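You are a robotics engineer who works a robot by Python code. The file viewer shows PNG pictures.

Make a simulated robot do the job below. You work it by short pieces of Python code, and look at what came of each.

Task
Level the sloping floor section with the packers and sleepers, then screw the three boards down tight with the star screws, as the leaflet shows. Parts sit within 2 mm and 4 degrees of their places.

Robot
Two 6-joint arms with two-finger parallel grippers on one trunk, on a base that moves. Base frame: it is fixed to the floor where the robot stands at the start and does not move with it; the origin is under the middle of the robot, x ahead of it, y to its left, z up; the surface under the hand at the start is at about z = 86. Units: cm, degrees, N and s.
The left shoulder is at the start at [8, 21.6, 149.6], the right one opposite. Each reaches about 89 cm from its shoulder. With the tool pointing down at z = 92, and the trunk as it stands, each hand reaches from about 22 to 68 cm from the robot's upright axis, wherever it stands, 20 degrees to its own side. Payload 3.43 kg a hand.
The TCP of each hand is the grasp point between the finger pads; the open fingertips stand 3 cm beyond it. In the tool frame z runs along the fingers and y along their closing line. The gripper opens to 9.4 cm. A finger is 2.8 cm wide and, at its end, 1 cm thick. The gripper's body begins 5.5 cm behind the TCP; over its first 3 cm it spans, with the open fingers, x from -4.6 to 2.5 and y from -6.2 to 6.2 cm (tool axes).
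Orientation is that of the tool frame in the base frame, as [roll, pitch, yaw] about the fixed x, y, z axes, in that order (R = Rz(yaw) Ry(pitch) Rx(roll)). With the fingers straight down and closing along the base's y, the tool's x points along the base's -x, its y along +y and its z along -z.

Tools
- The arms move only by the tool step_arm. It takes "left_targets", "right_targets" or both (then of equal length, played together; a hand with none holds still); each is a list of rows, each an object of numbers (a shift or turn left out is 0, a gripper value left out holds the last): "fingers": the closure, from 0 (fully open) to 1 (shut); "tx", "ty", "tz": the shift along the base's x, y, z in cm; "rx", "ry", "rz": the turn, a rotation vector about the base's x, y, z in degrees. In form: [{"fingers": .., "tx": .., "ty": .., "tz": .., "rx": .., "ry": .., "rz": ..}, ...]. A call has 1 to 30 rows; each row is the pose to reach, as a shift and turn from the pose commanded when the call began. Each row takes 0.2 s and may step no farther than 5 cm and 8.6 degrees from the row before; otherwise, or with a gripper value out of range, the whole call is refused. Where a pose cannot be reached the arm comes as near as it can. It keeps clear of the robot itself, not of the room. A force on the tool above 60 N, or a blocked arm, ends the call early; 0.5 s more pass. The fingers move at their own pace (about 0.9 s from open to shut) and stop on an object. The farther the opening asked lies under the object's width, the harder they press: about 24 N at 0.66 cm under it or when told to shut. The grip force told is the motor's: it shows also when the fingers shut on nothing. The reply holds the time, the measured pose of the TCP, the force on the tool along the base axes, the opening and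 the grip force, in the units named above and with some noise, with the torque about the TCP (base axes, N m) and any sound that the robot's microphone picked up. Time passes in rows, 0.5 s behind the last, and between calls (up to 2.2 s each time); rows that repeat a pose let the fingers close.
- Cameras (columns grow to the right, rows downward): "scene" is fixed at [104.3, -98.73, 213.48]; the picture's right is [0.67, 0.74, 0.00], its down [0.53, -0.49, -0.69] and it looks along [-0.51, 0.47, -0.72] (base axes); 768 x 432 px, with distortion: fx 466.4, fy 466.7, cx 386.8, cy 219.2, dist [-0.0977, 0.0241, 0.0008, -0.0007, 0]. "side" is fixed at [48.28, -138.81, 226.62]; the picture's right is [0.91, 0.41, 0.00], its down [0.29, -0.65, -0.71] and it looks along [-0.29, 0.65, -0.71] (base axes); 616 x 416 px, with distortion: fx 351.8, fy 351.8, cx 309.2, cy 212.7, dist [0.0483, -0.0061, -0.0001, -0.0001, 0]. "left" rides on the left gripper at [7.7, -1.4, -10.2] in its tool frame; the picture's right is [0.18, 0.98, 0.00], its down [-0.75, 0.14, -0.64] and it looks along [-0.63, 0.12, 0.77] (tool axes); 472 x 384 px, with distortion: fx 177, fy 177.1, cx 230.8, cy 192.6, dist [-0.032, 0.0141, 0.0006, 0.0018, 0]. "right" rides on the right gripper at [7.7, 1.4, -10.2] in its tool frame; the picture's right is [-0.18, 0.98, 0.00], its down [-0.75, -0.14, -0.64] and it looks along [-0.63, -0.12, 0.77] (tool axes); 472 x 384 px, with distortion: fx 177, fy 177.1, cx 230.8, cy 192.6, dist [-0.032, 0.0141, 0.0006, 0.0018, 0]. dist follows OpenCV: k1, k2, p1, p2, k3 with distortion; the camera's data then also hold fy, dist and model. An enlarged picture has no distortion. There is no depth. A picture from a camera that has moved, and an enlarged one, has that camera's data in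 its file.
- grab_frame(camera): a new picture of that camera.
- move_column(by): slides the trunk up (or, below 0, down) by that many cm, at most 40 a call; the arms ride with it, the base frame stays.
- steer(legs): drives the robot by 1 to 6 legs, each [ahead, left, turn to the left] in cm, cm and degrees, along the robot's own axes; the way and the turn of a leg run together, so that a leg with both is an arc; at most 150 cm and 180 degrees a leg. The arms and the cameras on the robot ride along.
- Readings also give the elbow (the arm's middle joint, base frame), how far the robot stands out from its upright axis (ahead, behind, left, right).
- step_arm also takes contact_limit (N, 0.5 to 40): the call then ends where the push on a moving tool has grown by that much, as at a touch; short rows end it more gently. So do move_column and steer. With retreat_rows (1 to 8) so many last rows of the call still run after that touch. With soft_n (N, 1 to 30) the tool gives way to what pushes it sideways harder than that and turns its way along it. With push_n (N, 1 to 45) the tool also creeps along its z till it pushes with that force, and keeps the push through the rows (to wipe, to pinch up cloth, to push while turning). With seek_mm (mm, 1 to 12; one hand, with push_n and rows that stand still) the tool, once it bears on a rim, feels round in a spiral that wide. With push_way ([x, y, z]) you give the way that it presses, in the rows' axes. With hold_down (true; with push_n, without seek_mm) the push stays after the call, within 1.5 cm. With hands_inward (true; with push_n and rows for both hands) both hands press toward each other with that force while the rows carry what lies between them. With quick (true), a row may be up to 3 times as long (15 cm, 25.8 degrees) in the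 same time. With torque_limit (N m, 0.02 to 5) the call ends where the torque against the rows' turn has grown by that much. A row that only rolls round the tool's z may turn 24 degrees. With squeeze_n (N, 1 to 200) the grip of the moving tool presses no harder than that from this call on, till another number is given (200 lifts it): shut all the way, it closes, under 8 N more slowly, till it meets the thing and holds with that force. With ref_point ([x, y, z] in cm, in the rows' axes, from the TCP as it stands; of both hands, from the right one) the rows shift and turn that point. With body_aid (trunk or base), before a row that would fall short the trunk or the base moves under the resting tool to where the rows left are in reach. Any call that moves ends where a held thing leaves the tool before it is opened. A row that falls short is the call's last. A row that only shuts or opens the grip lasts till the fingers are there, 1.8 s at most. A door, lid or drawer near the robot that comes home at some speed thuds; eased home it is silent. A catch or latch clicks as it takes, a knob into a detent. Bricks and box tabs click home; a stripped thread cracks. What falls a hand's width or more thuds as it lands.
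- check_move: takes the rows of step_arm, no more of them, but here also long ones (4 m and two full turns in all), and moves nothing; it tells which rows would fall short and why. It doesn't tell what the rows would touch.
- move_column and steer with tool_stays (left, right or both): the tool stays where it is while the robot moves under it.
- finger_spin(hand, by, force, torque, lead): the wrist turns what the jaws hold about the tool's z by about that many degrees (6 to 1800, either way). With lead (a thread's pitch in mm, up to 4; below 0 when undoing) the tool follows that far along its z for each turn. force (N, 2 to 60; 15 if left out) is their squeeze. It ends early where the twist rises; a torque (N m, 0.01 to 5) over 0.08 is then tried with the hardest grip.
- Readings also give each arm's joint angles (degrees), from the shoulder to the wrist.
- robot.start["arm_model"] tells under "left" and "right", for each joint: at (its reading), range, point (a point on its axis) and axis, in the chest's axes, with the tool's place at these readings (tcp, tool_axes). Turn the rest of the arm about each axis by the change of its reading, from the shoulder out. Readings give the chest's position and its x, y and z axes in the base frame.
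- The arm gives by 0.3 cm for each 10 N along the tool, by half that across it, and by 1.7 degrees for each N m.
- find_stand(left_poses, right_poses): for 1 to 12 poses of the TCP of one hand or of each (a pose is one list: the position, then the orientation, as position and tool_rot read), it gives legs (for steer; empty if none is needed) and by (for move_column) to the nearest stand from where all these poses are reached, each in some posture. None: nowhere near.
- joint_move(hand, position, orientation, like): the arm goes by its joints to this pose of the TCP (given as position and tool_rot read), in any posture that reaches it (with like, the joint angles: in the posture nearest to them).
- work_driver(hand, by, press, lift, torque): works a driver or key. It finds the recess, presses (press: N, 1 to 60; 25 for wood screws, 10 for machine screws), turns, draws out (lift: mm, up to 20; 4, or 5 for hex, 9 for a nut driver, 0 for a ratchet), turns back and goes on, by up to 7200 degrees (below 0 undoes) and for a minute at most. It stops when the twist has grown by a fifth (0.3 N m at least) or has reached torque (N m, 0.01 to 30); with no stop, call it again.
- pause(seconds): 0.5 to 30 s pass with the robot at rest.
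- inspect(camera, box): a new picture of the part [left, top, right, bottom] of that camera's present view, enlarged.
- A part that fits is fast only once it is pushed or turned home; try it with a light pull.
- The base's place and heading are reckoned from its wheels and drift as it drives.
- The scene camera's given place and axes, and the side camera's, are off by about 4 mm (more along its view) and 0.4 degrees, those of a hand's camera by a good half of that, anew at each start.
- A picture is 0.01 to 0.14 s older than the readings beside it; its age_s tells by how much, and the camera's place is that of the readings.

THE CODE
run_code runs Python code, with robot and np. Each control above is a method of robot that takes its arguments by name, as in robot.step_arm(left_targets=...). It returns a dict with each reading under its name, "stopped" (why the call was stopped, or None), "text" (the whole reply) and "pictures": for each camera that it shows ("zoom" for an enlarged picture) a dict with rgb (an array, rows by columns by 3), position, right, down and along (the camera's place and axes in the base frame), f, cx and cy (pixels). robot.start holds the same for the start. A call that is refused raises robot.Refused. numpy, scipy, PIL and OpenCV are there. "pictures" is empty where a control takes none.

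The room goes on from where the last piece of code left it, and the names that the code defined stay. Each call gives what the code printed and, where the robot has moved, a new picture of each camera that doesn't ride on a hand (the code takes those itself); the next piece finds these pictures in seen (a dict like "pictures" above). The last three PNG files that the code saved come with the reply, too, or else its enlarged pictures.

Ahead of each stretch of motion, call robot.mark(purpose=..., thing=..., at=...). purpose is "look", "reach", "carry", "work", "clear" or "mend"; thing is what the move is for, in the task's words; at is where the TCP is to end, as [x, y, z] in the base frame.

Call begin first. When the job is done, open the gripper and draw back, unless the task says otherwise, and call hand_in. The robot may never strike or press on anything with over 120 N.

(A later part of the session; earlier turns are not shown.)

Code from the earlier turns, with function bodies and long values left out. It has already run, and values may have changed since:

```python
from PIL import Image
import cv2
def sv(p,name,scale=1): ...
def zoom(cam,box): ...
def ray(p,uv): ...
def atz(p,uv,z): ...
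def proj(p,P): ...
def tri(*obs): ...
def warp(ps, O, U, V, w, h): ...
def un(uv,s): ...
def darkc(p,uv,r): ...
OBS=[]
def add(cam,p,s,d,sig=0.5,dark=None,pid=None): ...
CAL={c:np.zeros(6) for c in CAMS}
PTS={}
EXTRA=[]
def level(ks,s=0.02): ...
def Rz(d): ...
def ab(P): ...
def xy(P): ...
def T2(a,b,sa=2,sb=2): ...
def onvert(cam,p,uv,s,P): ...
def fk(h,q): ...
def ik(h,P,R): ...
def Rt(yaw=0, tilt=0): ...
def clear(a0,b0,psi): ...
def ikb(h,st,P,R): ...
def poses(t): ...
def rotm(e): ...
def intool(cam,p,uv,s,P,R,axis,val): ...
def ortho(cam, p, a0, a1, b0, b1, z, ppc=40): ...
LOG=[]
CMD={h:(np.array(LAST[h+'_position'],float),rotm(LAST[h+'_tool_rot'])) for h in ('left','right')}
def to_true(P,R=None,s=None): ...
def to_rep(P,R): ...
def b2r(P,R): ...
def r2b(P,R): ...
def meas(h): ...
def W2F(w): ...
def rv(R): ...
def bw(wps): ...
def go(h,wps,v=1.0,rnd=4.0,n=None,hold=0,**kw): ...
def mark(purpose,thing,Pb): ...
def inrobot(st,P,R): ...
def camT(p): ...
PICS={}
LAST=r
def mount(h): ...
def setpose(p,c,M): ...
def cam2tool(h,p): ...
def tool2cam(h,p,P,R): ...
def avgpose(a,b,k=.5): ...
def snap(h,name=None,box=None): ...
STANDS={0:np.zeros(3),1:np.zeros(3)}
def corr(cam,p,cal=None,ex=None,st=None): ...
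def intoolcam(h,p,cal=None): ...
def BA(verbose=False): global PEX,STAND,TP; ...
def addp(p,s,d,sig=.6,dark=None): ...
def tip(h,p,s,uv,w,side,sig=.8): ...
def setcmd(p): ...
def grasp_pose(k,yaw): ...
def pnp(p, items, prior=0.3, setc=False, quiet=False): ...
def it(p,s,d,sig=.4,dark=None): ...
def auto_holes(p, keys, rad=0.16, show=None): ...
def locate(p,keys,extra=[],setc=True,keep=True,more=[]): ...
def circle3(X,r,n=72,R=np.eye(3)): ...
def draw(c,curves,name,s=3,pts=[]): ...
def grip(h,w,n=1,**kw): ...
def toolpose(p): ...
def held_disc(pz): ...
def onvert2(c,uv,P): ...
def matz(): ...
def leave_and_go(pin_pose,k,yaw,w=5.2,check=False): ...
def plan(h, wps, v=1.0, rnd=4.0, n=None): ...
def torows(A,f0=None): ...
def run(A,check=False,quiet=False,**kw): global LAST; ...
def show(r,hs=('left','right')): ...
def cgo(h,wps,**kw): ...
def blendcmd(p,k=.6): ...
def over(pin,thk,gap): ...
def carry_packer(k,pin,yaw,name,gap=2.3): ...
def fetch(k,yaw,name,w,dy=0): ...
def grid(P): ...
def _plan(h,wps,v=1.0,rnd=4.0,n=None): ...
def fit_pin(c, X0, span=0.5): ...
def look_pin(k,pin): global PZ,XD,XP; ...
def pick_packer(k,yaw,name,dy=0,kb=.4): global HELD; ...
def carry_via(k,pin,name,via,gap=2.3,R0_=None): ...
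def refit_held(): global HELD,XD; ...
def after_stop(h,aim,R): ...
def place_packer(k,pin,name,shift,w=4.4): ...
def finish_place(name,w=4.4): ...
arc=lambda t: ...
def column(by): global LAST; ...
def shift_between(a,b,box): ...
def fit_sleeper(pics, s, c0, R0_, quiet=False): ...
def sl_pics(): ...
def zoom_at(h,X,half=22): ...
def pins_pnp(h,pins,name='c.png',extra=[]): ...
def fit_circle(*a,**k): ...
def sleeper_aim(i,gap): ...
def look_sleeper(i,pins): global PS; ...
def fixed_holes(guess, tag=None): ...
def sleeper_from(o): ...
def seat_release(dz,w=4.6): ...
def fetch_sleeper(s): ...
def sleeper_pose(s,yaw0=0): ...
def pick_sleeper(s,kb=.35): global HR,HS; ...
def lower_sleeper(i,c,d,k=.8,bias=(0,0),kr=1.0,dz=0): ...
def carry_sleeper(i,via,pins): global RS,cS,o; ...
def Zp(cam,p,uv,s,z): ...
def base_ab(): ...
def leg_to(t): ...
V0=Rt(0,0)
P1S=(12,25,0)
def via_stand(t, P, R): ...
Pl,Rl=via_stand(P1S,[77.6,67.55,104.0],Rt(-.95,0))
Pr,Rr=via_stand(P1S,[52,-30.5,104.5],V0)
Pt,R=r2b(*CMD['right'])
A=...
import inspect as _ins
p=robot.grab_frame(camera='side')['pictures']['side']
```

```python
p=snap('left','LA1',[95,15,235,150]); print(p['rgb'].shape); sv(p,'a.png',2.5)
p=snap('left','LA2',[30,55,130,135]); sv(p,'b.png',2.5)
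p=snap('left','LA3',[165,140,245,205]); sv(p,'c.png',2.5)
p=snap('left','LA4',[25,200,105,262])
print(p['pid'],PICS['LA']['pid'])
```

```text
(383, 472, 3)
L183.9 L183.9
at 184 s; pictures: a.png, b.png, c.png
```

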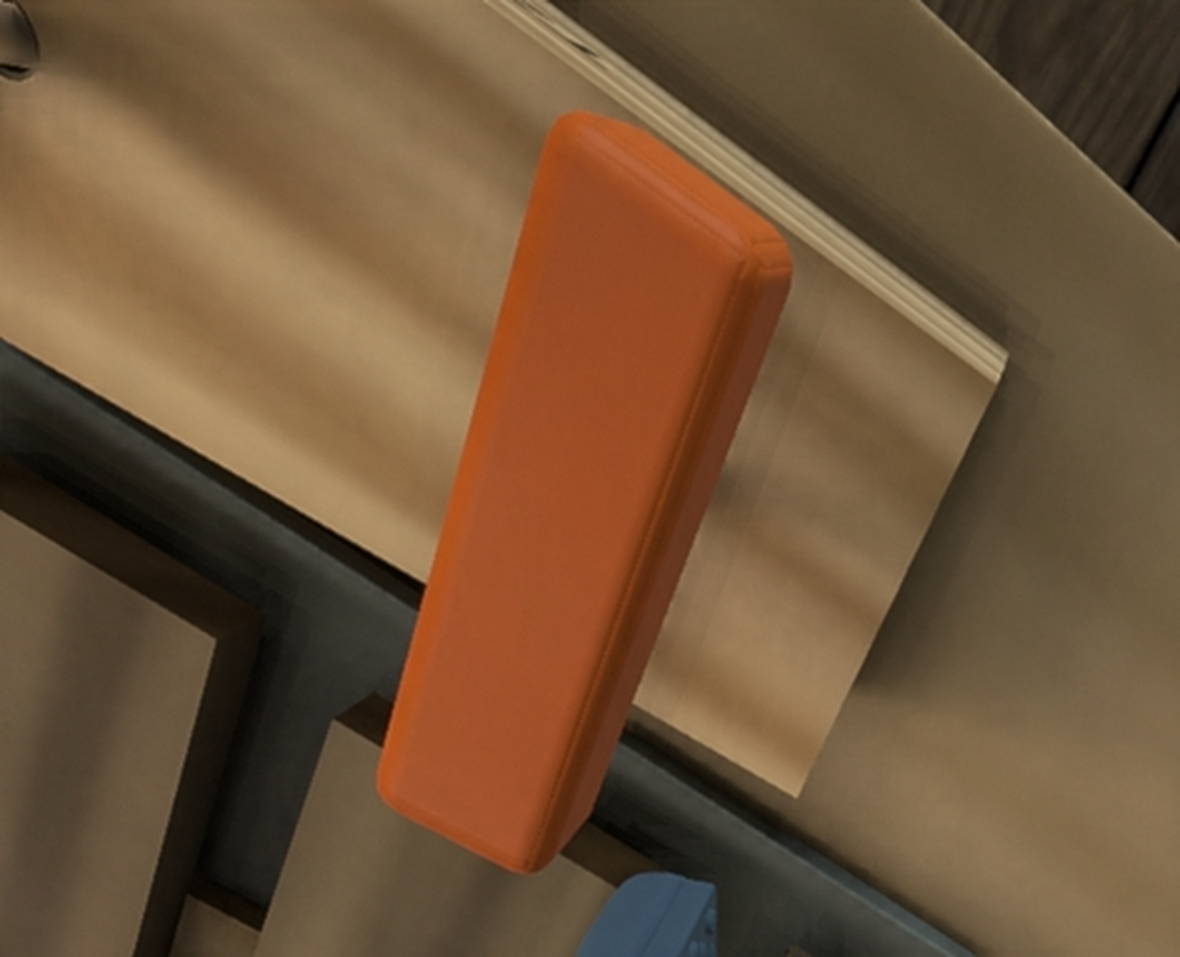

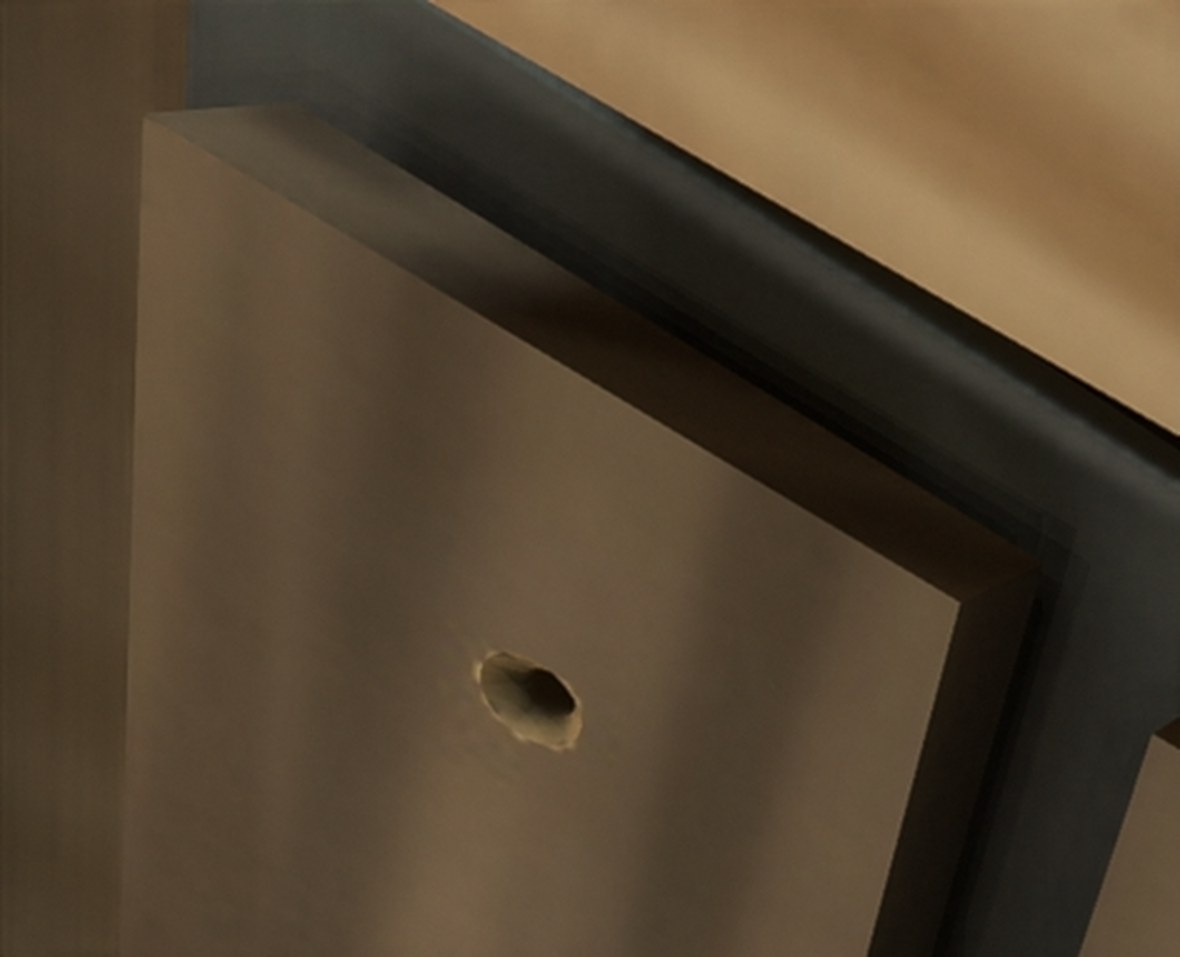

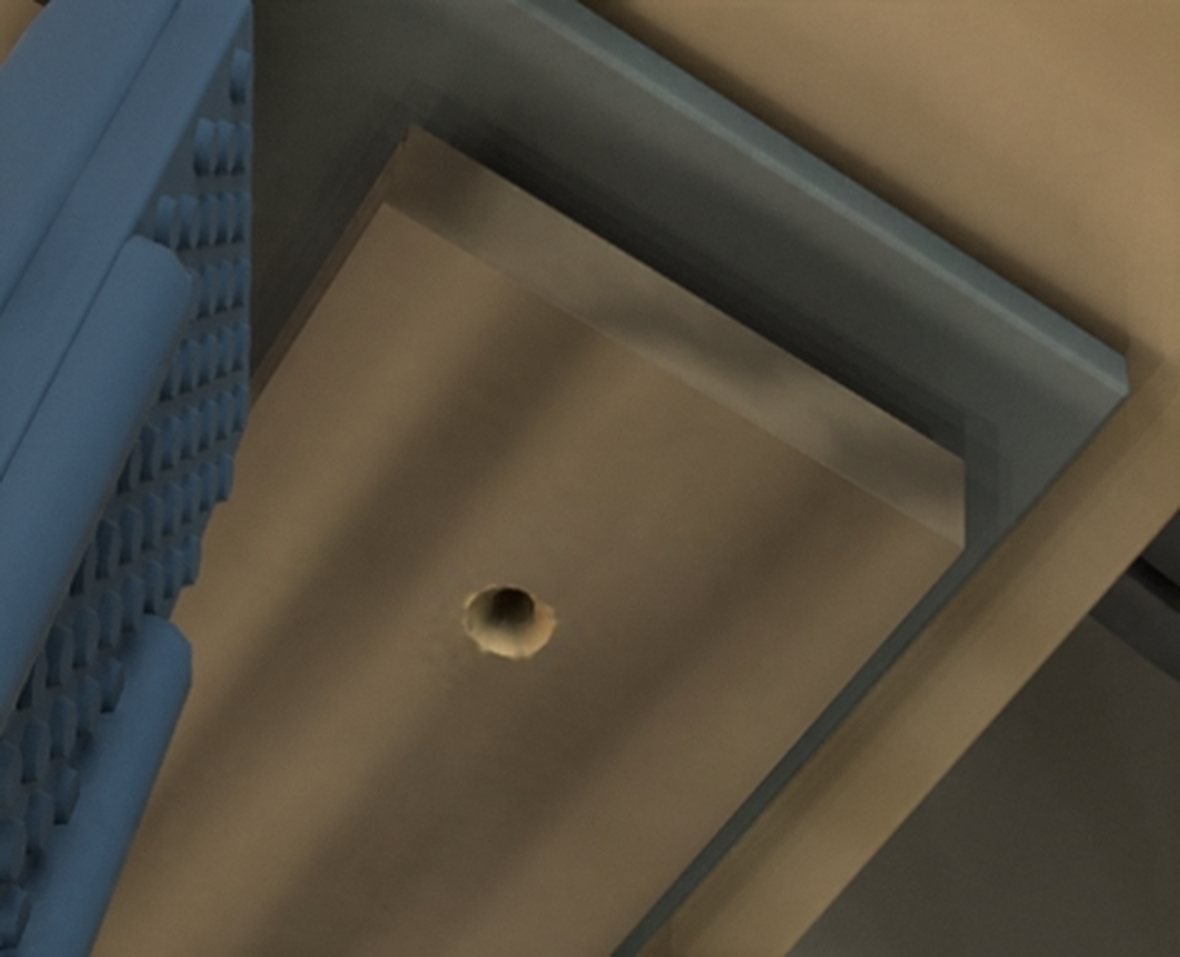

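```python
sv(PICS['LA4'],'a.png',2.5) if 'LA4' in PICS else None
L2,L3,L1=PICS['LA2'],PICS['LA3'],PICS['LA1']
print('b1 hole',Zp('left',L2,(528,700),2.5,89.82),'cR',Zp('left',L2,(144,116),2.5,89.82),'cL',Zp('left',L2,(961,602),2.5,89.82),'b2 cR',Zp('left',L2,(1152,734),2.5,89.82))
print('b3 hole',Zp('left',L3,(509,620),2.5,89.82),'cR',Zp('left',L3,(384,203),2.5,89.82),'cL',Zp('left',L3,(964,548),2.5,89.82))
c=corr('left',L2); X=atz(c,un((961,602),2.5),89.82); print('bottom',ab(onvert2(c,un((1041,565),2.5),X)))
c=corr('left',L3); X=atz(c,un((964,548),2.5),89.82); print('bottom',ab(onvert2(c,un((965,462),2.5),X)))
for z in (99.5,99.7,99.9):
    print(z,[Zp('left',L1,uv,2.5,z)[:2] for uv in [(580,150),(742,258),(527,855),(403,787)]])
print([ (o[0],o[2],o[5]) for o in OBS if o[2].startswith(('bo','g','fr'))])
```

```text
b1 hole [62.14 48.6  89.82] cR [58.07 44.97 89.82] cL [58.19 52.47 89.82] b2 cR [58.43 54.6  89.82]
b3 hole [62.59 67.84 89.82] cR [58.54 64.18 89.82] cL [58.68 71.67 89.82]
bottom [58.19 52.48 88.03]
bottom [58.67 71.68 87.99]
99.5 [array([46.6 , 58.04]), array([46.45, 59.6 ]), array([53.34, 59.92]), array([53.37, 58.39])]
99.7 [array([46.57, 58.1 ]), array([46.43, 59.63]), array([53.22, 59.95]), array([53.26, 58.44])]
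99.9 [array([46.54, 58.15]), array([46.4 , 59.66]), array([53.11, 59.98]), array([53.14, 58.49])]
[('scene', 'frBR', None), ('right', 'frBR', 'R0'), ('scene', 'frBL', None), ('scene', 'frBR', None), ('side', 'frBL', None), ('side', 'frBR', None), ('side', 'frFL', None), ('side', 'frFR', None), ('scene', 'frFL', None), ('scene', 'frFR', None), ('scene', 'frBL', None), ('scene', 'bo3n', None), ('scene', 'bo2n', None), ('scene', 'bo2f', None), ('scene', 'gtop', None), ('scene', 'ghole', None), ('side', 'bo3n', None), ('side', 'bo3f', None), ('side', 'bo2n', None), ('side', 'bo2f', None), ('side', 'gtop', None), ('side', 'ghole', None), ('right', 'frBR', 'R6.2'), ('right', 'frBR', 'R7.9'), ('right', 'frBL', 'R44.1'), ('right', 'frFL', 'R128.2'), ('right', 'frFLi', 'R128.2'), ('right', 'bo1n', 'R128.2'), ('right', 'bo2n', 'R128.2'), ('right', 'bo2f', 'R128.2'), ('right', 'bo3f', 'R128.2'), ('right', 'ghole', 'R128.2')]
at 184 s; pictures: a.png
```

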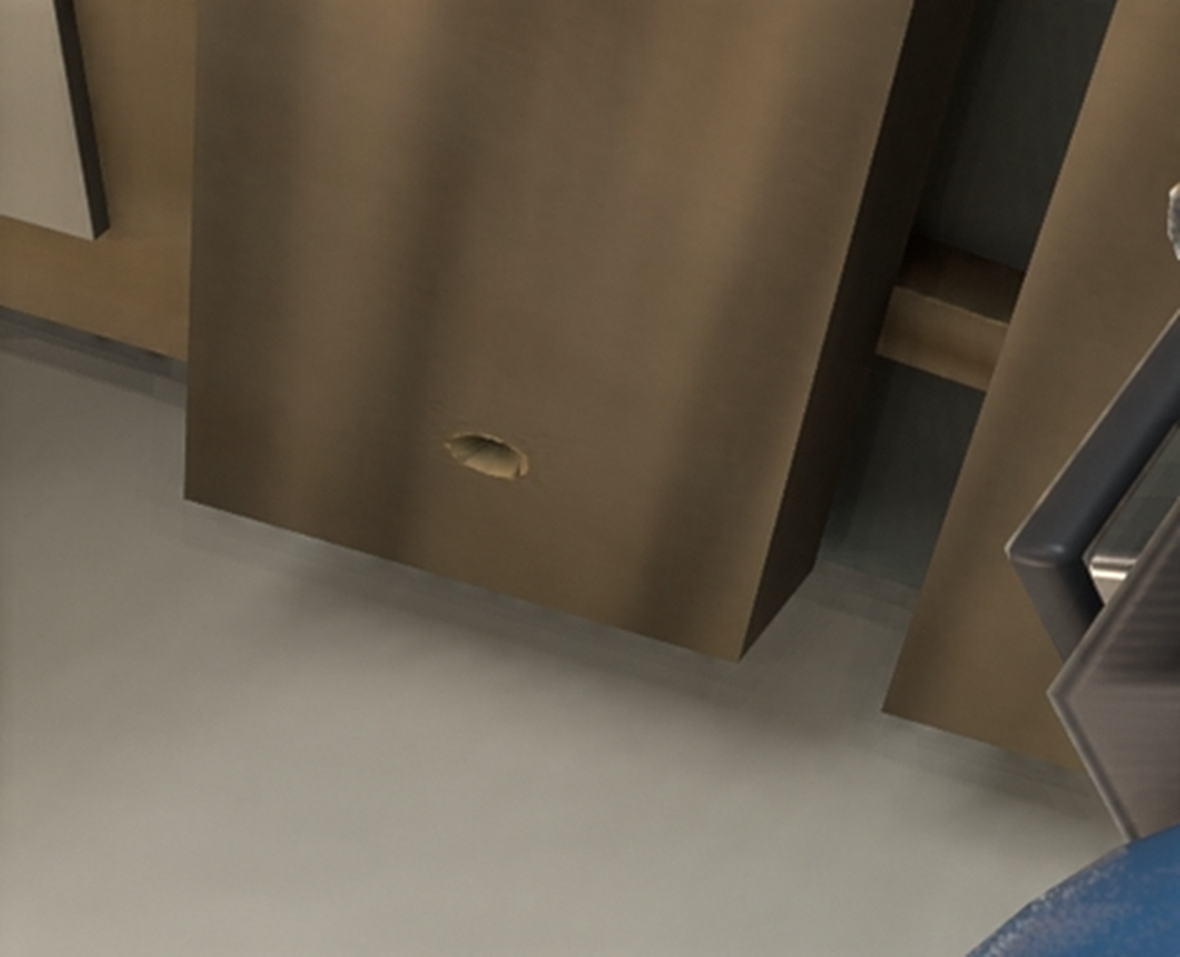

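```python
L4=PICS['LA4']
addp(L2,2.5,{'bo1n':(528,700),'c1nR':(144,116),'c1nL':(961,602),'c2nR':(1152,734)},1.0)
addp(L3,2.5,{'bo3n':(509,620),'c3nR':(384,203),'c3nL':(964,548)},1.0)
addp(L4,2.5,{'bo1f':(487,455),'c1fR':(184,497),'c1fL':(740,661),'c2fR':(882,711)},1.0)
print([Zp('left',L4,uv,2.5,89.82) for uv in [(487,455),(184,497),(740,661),(882,711)]])
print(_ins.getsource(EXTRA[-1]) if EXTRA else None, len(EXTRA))
P1S=(12,25,0)
leg=leg_to(P1S); print(leg)
print(LAST['text'])
```

```text
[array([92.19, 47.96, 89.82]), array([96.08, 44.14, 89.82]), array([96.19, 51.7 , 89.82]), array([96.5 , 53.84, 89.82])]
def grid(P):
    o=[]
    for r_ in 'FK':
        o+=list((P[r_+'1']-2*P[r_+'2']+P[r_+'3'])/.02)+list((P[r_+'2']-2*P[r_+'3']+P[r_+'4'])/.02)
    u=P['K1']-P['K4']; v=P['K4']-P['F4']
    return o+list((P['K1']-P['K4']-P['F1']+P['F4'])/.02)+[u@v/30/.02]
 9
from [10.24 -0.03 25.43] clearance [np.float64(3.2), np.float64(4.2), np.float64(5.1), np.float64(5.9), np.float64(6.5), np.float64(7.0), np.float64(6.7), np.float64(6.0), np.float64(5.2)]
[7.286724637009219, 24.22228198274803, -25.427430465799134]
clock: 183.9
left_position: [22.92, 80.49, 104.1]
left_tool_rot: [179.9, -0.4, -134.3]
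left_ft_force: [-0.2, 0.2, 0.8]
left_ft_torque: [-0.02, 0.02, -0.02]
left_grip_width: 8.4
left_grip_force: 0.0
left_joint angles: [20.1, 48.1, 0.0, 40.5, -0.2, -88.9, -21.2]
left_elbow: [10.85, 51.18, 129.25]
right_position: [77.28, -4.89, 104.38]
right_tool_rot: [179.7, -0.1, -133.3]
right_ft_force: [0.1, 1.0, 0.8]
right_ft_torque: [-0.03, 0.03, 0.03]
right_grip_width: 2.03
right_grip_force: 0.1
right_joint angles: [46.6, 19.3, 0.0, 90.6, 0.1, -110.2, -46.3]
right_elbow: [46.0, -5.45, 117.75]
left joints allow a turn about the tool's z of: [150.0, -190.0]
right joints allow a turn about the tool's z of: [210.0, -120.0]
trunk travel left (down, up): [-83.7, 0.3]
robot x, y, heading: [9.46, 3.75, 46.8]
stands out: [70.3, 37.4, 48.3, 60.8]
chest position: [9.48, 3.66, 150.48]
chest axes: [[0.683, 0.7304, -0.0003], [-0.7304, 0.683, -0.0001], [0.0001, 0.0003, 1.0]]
at 184 s; pictures: none, as the robot has not moved
```

```python
robot.mark(purpose='reach',thing='back board',at=[round(float(x),1) for x in b2r((77.6,67.55,104),np.eye(3))[0]])
CM_old={h:r2b(*CMD[h]) for h in CMD}; s_old=base_ab()
r=robot.steer(legs=[leg]); LAST=r; LOG.append(r)
SID=2; STANDS[2]=STANDS[1].copy(); STAND=STANDS[2]
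for h in CMD: CMD[h]=meas(h)
show(r); print(base_ab(), r['robot x, y, heading'])
p=snap('left','LB'); sv(p,'a.png',2.5)
p=snap('right','RJ'); sv(p,'b.png',2.5)
```

```text
t 186.3 stopped: None trunk 150.65 []
  left ab [ 77.81  67.98 103.99] err [0. 0. 0.] [0. 0. 0.] F [-0.41  0.9   1.  ] T [-0.02  0.02  0.  ] w 8.4 0.0 q [ 20.  48.   0.  41.  -0. -89. -21.]
  right ab [ 51.19 -29.62 104.54] err [0. 0. 0.] [0. 0. 0.] F [ 0.26  0.12 -0.3 ] T [-0.02  0.01 -0.01] w 2.03 0.0 q [  47.   19.    0.   91.    0. -110.  -46.]
[11.95 26.4  -0.83] [1.19, 28.51, 20.7]
at 186 s; pictures: scene, side, a.png, b.png
```

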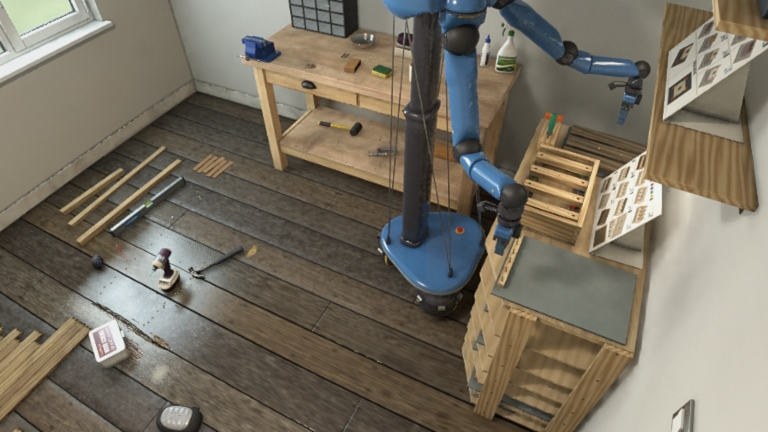

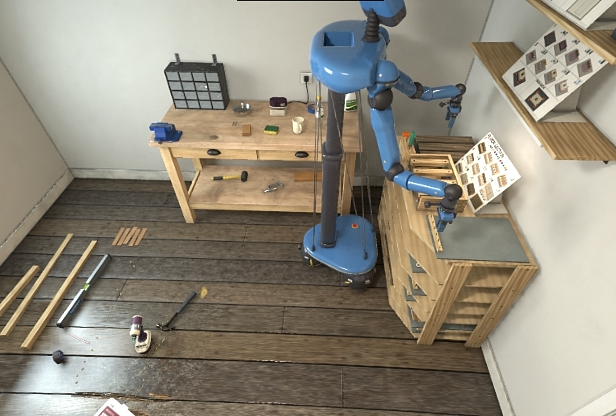

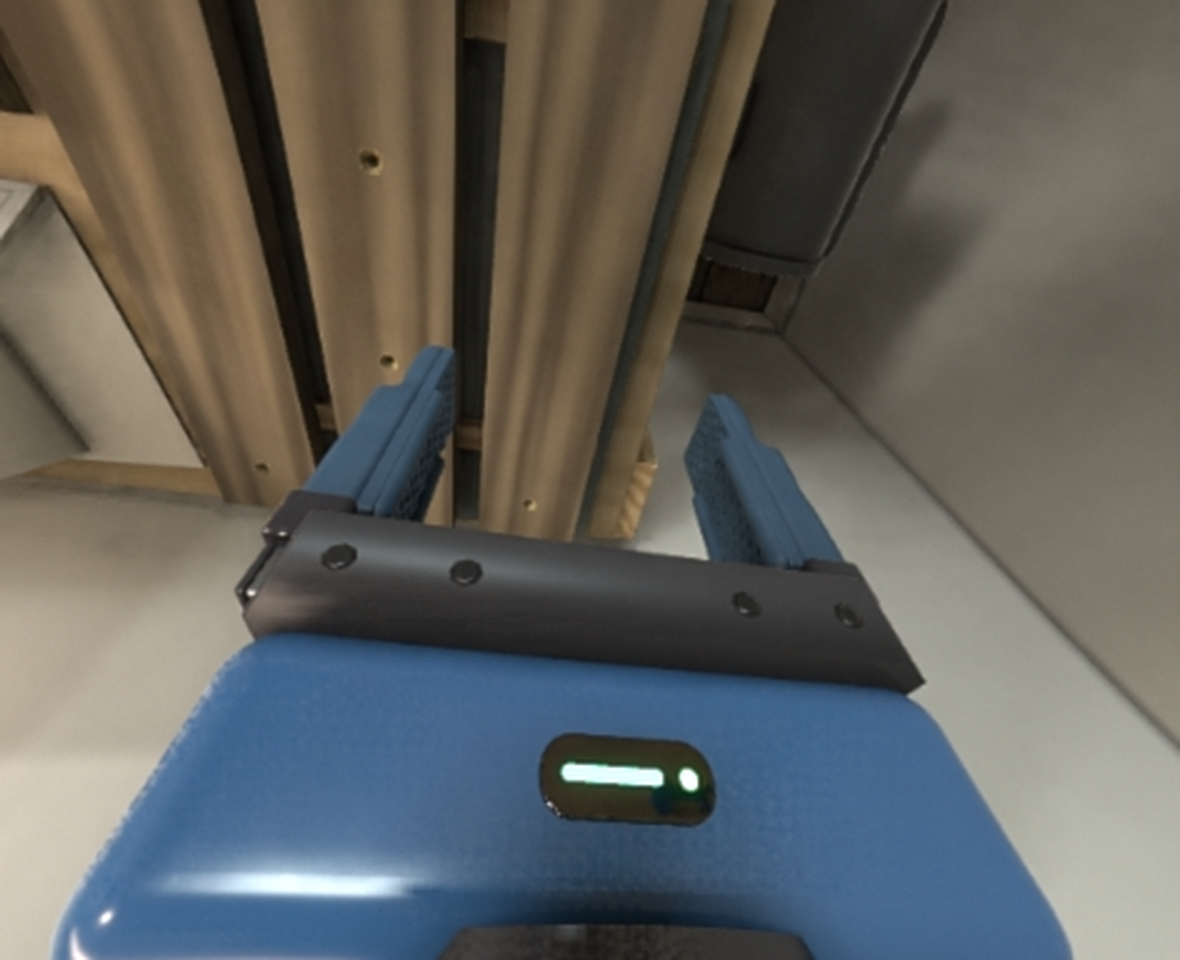

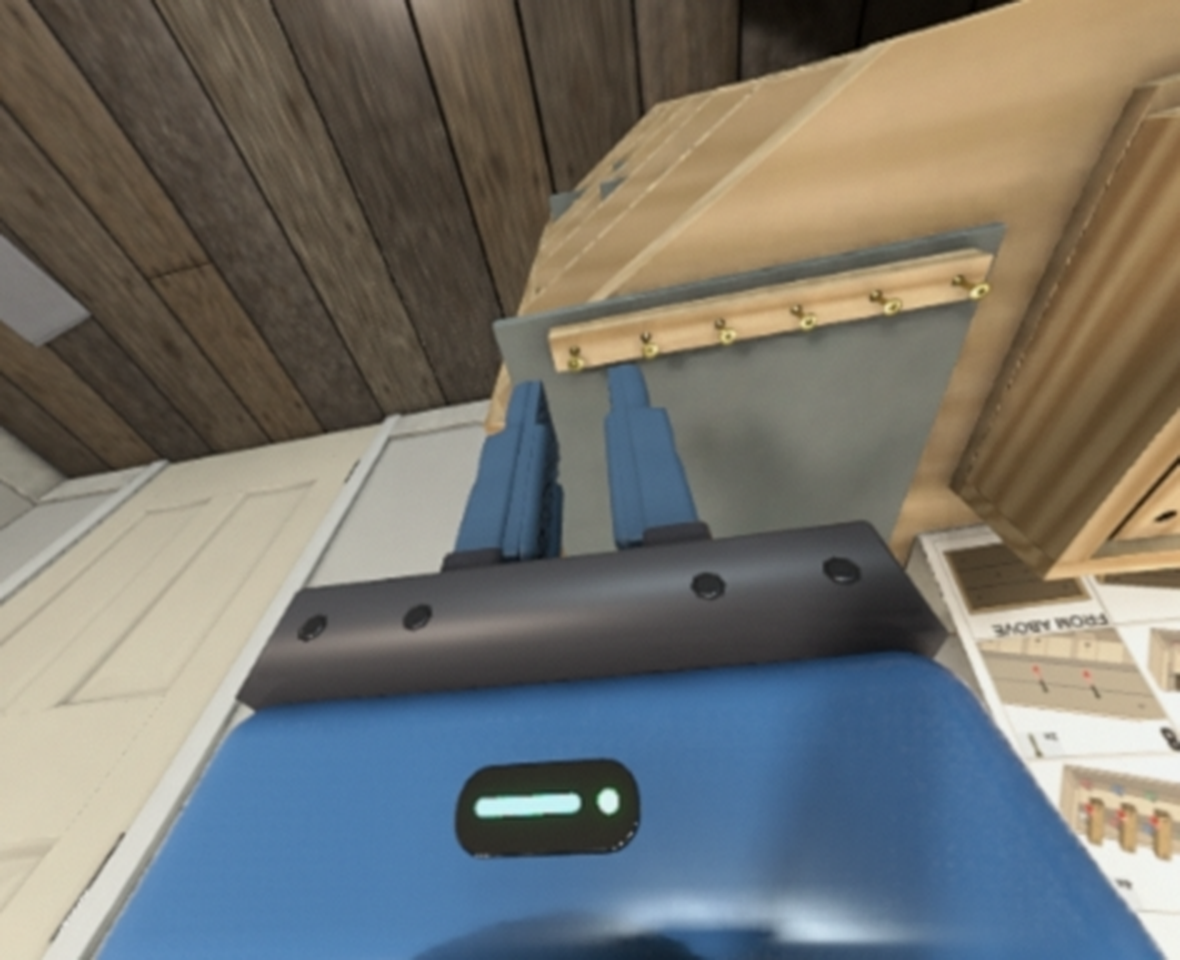

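```python
def sheet(ps,name,cols=3,s=1):
    ims=[cv2.resize(p['rgb'],None,fx=s,fy=s,interpolation=cv2.INTER_CUBIC) if s!=1 else p['rgb'] for p in ps]
    H=max(i.shape[0] for i in ims); W=max(i.shape[1] for i in ims); H=int(np.ceil(H/100)*100); W=int(np.ceil(W/100)*100)
    rows=(len(ims)+cols-1)//cols; out=np.zeros((rows*H,cols*W,3),np.uint8)
    for k,i in enumerate(ims): out[k//cols*H:k//cols*H+i.shape[0],k%cols*W:k%cols*W+i.shape[1]]=i
    Image.fromarray(out).save(name); print('cell',W,H); return W,H
def zbox(h,u,v,half=32):
    u=np.clip(u,half*1.23,472-half*1.23); v=np.clip(v,half,384-half)
    return snap(h,box=[float(u-half*1.23),float(v-half),float(u+half*1.23),float(v+half)])
ZL=[zbox('left',148,64),zbox('left',155,144),zbox('left',105,186),zbox('left',211,201)]
sheet(ZL,'a.png',2)
ZR=[zbox('right',245,140),zbox('right',306,130),zbox('right',373,119),zbox('right',440,210)]
sheet(ZR,'b.png',2)
```

```text
cell 500 400
cell 500 400
at 186 s; pictures: a.png, b.png
```

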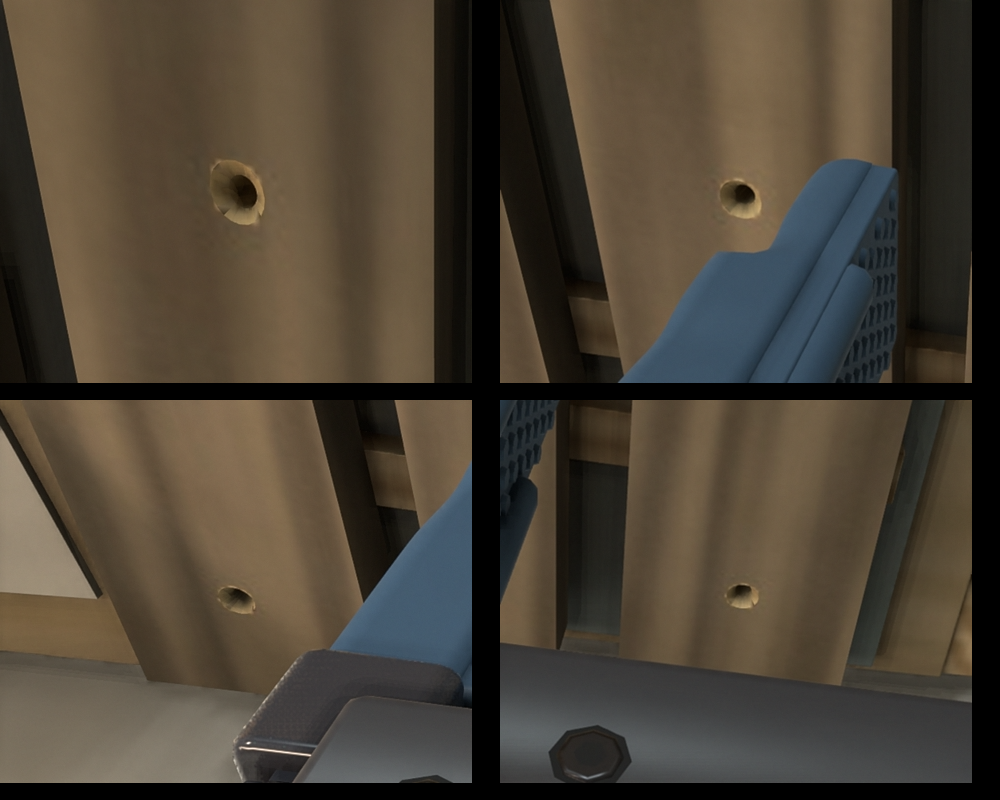

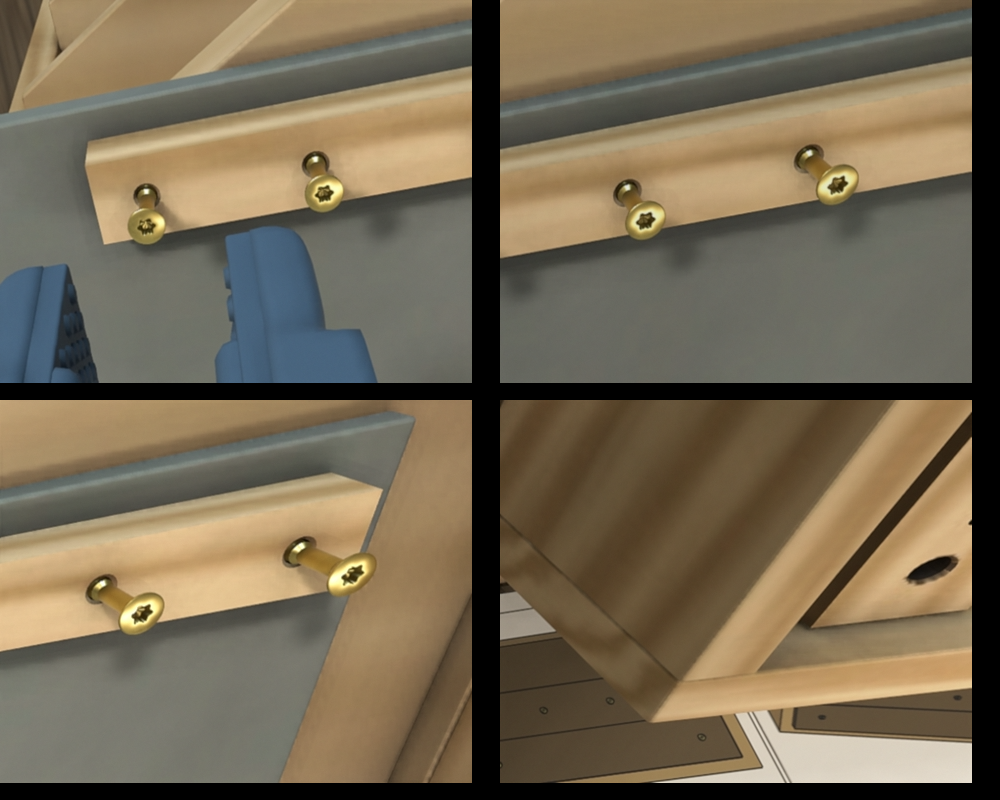

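```python
def addsheet(ps,d,cols=2,s=1,cell=(500,400),sig=1.0):
    for k,uv in d.items():
        j=int(uv[1]//cell[1])*cols+int(uv[0]//cell[0]); addp(ps[j],s,{k:(uv[0]%cell[0],uv[1]%cell[1])},sig)
addsheet(ZL,{'bo2n':(236.5,192),'bo2f':(740,198.5),'bo1f':(236.5,600),'c1fR':(147.5,680.5),'bo3f':(742,596)})
addsheet(ZR,{'s6':(146,226.5),'s5':(324,193),'s4':(645,220),'s3':(837,185),'s2':(141,613),'s1':(352,574),'frBR':(653,721.5)})
BA(['bo1n','bo1f','bo2n','bo2f','bo3n','bo3f','s1','s6','c1fR','frBR','K4','F1'])
print(base_ab()); print(toolpose(ZL[0]),toolpose(ZR[0]))
```

```text
scene [-0.32 -0.11 -0.21 -0.06 -0.01  0.2 ] +- [0.18 0.16 0.24 0.05 0.07 0.07]
side [ 0.08  0.33 -0.4   0.26 -0.04  0.4 ] +- [0.2  0.19 0.25 0.05 0.06 0.08]
left [-0.05  0.11 -0.17  0.09  0.03  0.05] +- [0.03 0.06 0.06 0.12 0.1  0.08]
right [-0.12 -0.02  0.05  0.14 -0.13 -0.05] +- [0.02 0.06 0.06 0.06 0.06 0.05]
stand 1 [ 0.42 -0.81 -0.85] [0.1  0.08 0.08]
stand 2 [ 0.26 -0.3  -0.38] [0.11 0.1  0.1 ]
TP [ 2.47  3.91  2.15 -6.37  1.35  3.    0.08]
cost 128 399 {'R44.1': array([-0.03, -0.07,  0.02,  0.01,  0.01, -0.02]), 'R6.2': array([-0.02,  0.08, -0.06, -0.  ,  0.04,  0.06]), 'R7.9': array([ 0.11,  0.04,  0.15,  0.02, -0.09, -0.05]), 'R98.4': array([ 0.06, -0.04,  0.  , -0.02,  0.04, -0.03])}
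s1 [54.86 -8.2  90.32] [0.09 0.08 0.08]
s6 [ 54.84 -30.18  90.32] [0.1  0.08 0.08]
frBR [73.86 -1.21 95.86] [0.1  0.09 0.08]
K4 [69.9   4.57 94.27] [0.1  0.08 0.08]
F1 [51.15 34.53 94.27] [0.11 0.08 0.08]
bo3n [62.67 67.9  89.77] [0.14 0.13 0.13]
bo2n [72.54 58.11 89.79] [0.13 0.11 0.1 ]
bo2f [82.51 57.91 89.79] [0.14 0.11 0.11]
bo3f [92.6  67.29 89.84] [0.16 0.14 0.13]
bo1n [62.26 48.59 89.72] [0.14 0.1  0.12]
bo1f [92.07 48.09 89.91] [0.25 0.13 0.2 ]
c1fR [96.07 44.23 89.87] [0.3  0.14 0.21]
[11.79 26.52 -0.37]
(array([ 77.38,  68.5 , 103.97]), array([[-1.  ,  0.03, -0.  ],
       [ 0.03,  1.  , -0.  ],
       [ 0.  , -0.  , -1.  ]])) (array([ 51.47, -29.16, 104.52]), array([[-1.  ,  0.01, -0.  ],
       [ 0.01,  1.  , -0.  ],
       [ 0.  , -0.  , -1.  ]]))
at 186 s; pictures: none, as the robot has not moved
```

```python
setcmd(ZL[0]); setcmd(ZR[0])
s=base_ab()
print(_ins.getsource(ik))
for tz in (1,-3,-5,-7,-9):
    print(tz,[ikb('left',(*s,tz),P,R) for P,R in [((77.63,67.59,92.2),Rt(-1.1))]])
for P,R in [((77.63,67.59,101),Rt(-1.1)),((68.09,19.55,99),Rt(90)),((68.09,19.55,102),Rt(90)),((68,50,102),Rt(45)),((50.2,58.86,96.15),V0),((50.2,58.86,103.5),V0),((68.09,4.56,108),V0),((68.09,34.53,108),V0)]:
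    print(P,ikb('left',(*s,1),P,R))
```

```text
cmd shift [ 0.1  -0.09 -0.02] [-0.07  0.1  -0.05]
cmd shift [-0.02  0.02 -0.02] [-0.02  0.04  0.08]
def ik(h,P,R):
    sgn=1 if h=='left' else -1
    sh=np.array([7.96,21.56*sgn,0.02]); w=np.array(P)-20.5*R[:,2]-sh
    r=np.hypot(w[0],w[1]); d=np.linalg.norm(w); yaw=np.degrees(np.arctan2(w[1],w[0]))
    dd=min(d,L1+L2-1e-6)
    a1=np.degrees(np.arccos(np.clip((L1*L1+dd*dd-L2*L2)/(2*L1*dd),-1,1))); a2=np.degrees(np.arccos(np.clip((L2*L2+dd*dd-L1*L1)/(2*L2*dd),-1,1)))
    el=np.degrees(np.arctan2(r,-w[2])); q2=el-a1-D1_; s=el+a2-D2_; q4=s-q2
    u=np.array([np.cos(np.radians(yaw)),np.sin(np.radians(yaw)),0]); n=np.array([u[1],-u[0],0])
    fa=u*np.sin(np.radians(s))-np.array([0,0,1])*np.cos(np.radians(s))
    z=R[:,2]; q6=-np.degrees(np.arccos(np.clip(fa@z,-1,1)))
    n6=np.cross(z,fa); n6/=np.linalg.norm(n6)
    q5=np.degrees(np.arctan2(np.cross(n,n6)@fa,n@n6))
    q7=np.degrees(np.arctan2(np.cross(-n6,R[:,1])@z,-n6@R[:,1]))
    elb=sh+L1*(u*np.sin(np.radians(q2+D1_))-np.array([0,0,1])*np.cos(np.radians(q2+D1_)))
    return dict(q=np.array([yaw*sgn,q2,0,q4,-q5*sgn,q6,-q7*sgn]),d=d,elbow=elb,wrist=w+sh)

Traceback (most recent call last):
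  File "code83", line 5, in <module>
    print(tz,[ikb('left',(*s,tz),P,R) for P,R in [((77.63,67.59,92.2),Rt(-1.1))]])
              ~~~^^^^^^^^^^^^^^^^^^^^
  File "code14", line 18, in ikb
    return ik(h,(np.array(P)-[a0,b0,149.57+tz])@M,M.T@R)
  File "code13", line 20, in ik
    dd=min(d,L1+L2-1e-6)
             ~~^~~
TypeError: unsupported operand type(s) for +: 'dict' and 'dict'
at 186 s; pictures: none, as the robot has not moved
```

```python
import linecache
src=''.join(linecache.getlines('code13')); print([l for l in src.split('\n') if 'L1' in l or 'L2' in l or 'D1_' in l][:4])
```

```text
['L1=np.hypot(np.hypot(7.6,4.08),35.39); D1_=np.degrees(np.arctan2(np.hypot(7.6,4.08),35.39))-7.85', 'fw=np.array([43.17-15.56,40.47-25.63,-29.03+35.37]); L2=np.linalg.norm(fw); D2_=np.degrees(np.arctan2(np.hypot(fw[0],fw[1]),-fw[2]))-108.07', 'print(L1,D1_,L2,D2_)', '    dd=min(d,L1+L2-1e-6)']
at 186 s; pictures: none, as the robot has not moved
```

```python
L1=np.hypot(np.hypot(7.6,4.08),35.39); L2=np.linalg.norm(np.array([43.17-15.56,40.47-25.63,-29.03+35.37])); print(L1,L2)
s=base_ab()
def dq(h,st,P,R):
    k=ikb(h,st,P,R); return round(float(k['d']),1),np.round(k['q']).astype(int).tolist()
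for tz in (1,-3,-5,-7,-9):
    print(tz,[dq('left',(*s,tz),P,R) for P,R in [((77.63,67.59,92.2),Rt(-1.1))]])
for P,R in [((77.63,67.59,101),Rt(-1.1)),((68.09,19.55,99),Rt(90)),((68.09,19.55,102),Rt(90)),((68,50,102),Rt(45)),((50.2,58.86,96.15),V0),((50.2,58.86,103.5),V0),((68.09,4.56,108),V0),((68.09,34.53,108),V0)]:
    print(P,dq('left',(*s,1),P,R))
for P,R in [((54.84,-30.18,92.8),V0),((68.09,4.56,101),V0),((68.09,34.53,101),V0),((68.09,34.53,104),V0),((54.84,-25.8,92.8),V0)]:
    print('R',P,dq('right',(*s,1),P,R))
```

```text
36.42606896166535 31.980201687919354
1 [(71.8, [19, 52, 0, 13, 0, -65, -20])]
-3 [(69.8, [19, 55, 0, 13, 0, -68, -20])]
-5 [(68.8, [19, 57, 0, 13, 0, -69, -20])]
-7 [(67.9, [19, 51, 0, 26, 0, -78, -20])]
-9 [(67.0, [19, 49, 0, 35, 0, -84, -20])]
(77.63, 67.59, 101) (67.5, [19, 50, 0, 31, 0, -81, -20])
(68.09, 19.55, 99) (64.0, [-30, 36, 0, 54, 0, -90, 121])
(68.09, 19.55, 102) (62.6, [-30, 35, 0, 60, 0, -95, 121])
(68, 50, 102) (55.7, [3, 21, 0, 83, 0, -105, 43])
(50.2, 58.86, 96.15) (46.8, [20, -5, 0, 106, 0, -101, -20])
(50.2, 58.86, 103.5) (41.8, [20, -3, 0, 118, 0, -114, -20])
(68.09, 4.56, 108) (68.6, [-42, 65, 0, 13, 0, -78, 42])
(68.09, 34.53, 108) (54.7, [-15, 26, 0, 86, 0, -113, 16])
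R (54.84, -30.18, 92.8) (62.2, [45, 24, 0, 62, 0, -86, -45])
R (68.09, 4.56, 101) (56.5, [0, 21, 0, 81, 0, -103, 0])
R (68.09, 34.53, 101) (63.8, [-32, 37, 0, 55, 0, -92, 31])
R (68.09, 34.53, 104) (62.5, [-32, 37, 0, 60, 0, -98, 31])
R (54.84, -25.8, 92.8) (59.8, [41, 19, 0, 71, 0, -89, -41])
at 186 s; pictures: none, as the robot has not moved
```

```python
mark('reach','back board',(77.63,67.59,92.2))
z0=LAST['chest position'][2]
column(-8.5)
p=snap('left','LC'); sv(p,'a.png',2.5)
```

```text
t 187.9 stopped: None trunk 142.08 []
  left ab [77.37 68.33 95.72] err [-0.02 -0.17  0.32] [ 0.13 -0.12  0.05] F [-0.47  0.18  0.1 ] T [ 0.01  0.01 -0.02] w 8.4 0.1 q [ 20.  48.   0.  41.  -0. -89. -21.]
  right ab [ 51.43 -29.53  95.98] err [-0.04 -0.37  0.03] [ 0.11 -0.15 -0.08] F [-1.54  0.15 -0.2 ] T [-0.03  0.01  0.02] w 2.03 0.0 q [  47.   19.    0.   91.    0. -110.  -46.]
[-75.2, 8.8]
at 188 s; pictures: scene, side, a.png
```

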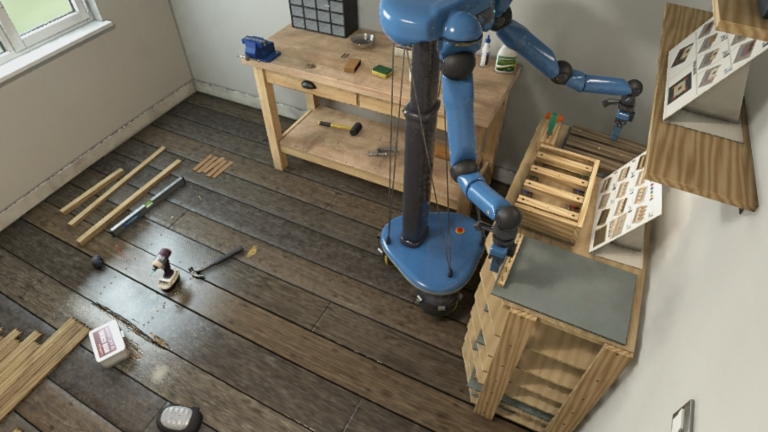

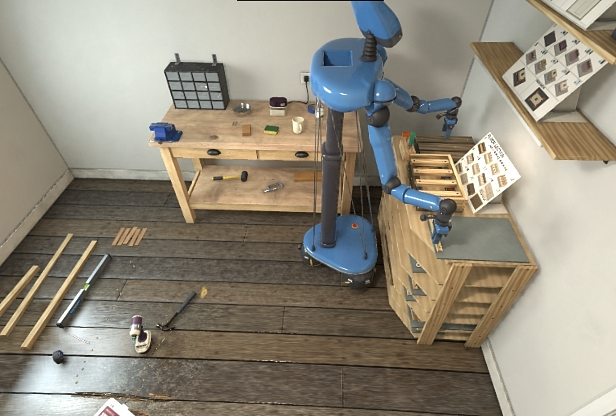

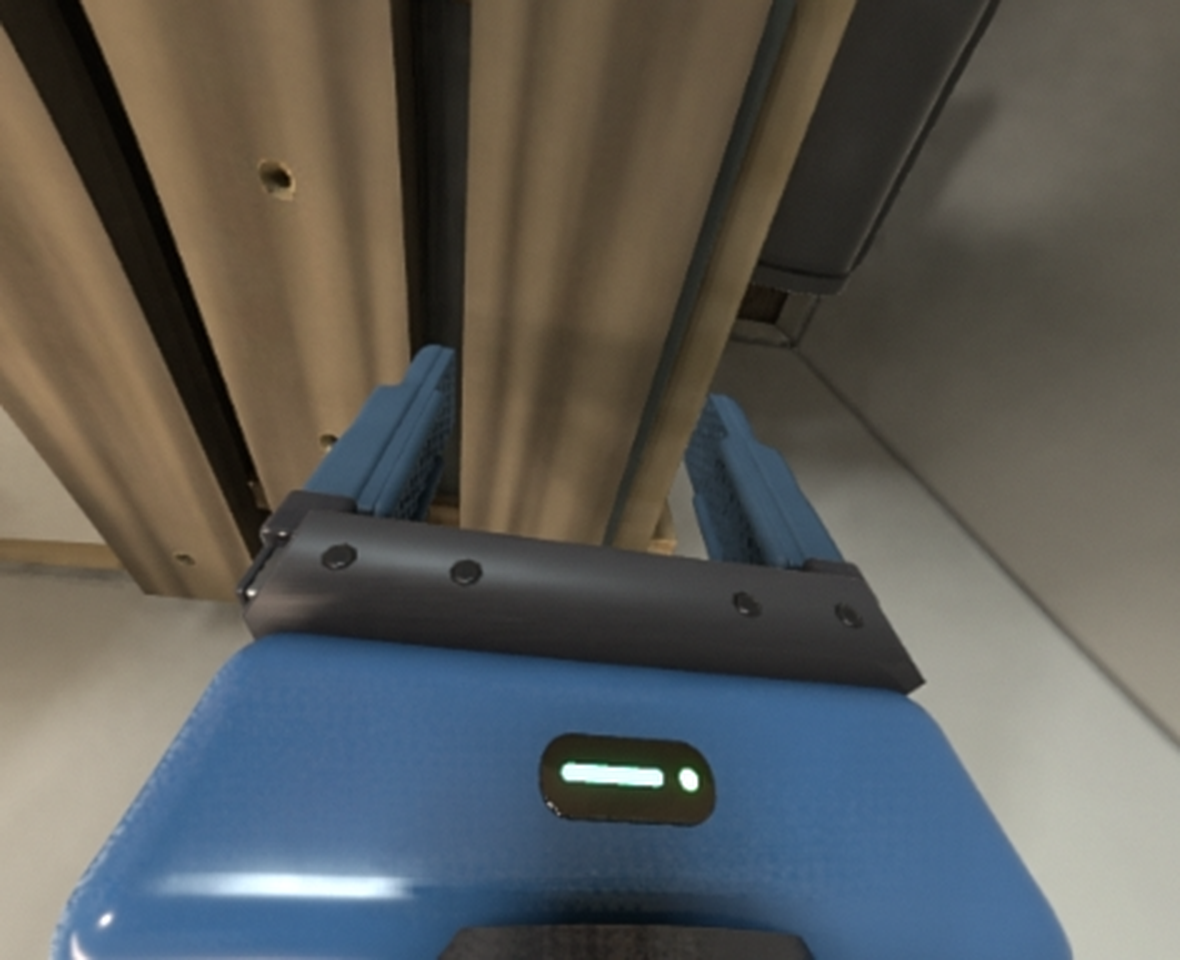

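```python
def edge_pts(c,A,B,n=25,sr=5,sign=0):
    # subpixel edge points near the projection of the 3D segment A-B (xy frame)
    g=cv2.GaussianBlur(c['rgb'].astype(np.float32).mean(2),(0,0),.6); out=[]
    from scipy.ndimage import map_coordinates
    for t in np.linspace(0,1,n):
        X=A+(B-A)*t; u=proj(c,X)[0]; d=proj(c,X+(B-A)*.002)[0]-u; d/=np.linalg.norm(d); nn=np.array([-d[1],d[0]])
        if not(sr+3<u[0]<g.shape[1]-sr-3 and sr+3<u[1]<g.shape[0]-sr-3): continue
        ss=np.arange(-sr,sr+.01,.25); pr=np.mean([map_coordinates(g,[u[1]+ss*nn[1]+k*d[1],u[0]+ss*nn[0]+k*d[0]],order=1) for k in (-2,-1,0,1,2)],0)
        gr=np.gradient(pr); gr=np.abs(gr) if sign==0 else gr*sign; j=gr.argmax()
        if j<3 or j>len(ss)-4: continue
        w=np.clip(gr[j-3:j+4]-gr[j]*.5,0,None); out.append(u+nn*(ss[j-3:j+4]@w)/w.sum())
    return np.array(out)
ZL=[zbox('left',111,72),zbox('left',70,225),zbox('left',131,176)]
sheet(ZL,'a.png',2)
c=corr('left',PICS['LC'])
def board_edges(c,ctr,yaw,z,u0,u1,sr=5):
    res=[]
    for sg in (-1,1):
        A,B=[xy(np.r_[ctr[:2],z]+Rz(yaw)@[u,sg*3.75,0]) for u in (u0,u1)]
        E=edge_pts(c,A,B,sr=sr); Q=np.array([Rz(-yaw)@(ab(atz(c,e,z))-np.r_[ctr[:2],z]) for e in E])
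        k=np.polyfit(Q[:,0],Q[:,1],1); ok=np.abs(Q[:,1]-np.polyval(k,Q[:,0]))<.06; k=np.polyfit(Q[ok,0],Q[ok,1],1)
        res.append(k); print('edge',sg,'offset',round(k[1],3),'yaw',round(np.degrees(k[0]),2),ok.sum(),len(Q))
    return res
board_edges(c,np.array([77.63,67.59]),-1.1,89.8,-8,6)
```

```text
cell 500 400
edge -1 offset -3.855 yaw -0.17 25 25
edge 1 offset 3.695 yaw -0.01 25 25
at 188 s; pictures: a.png
```

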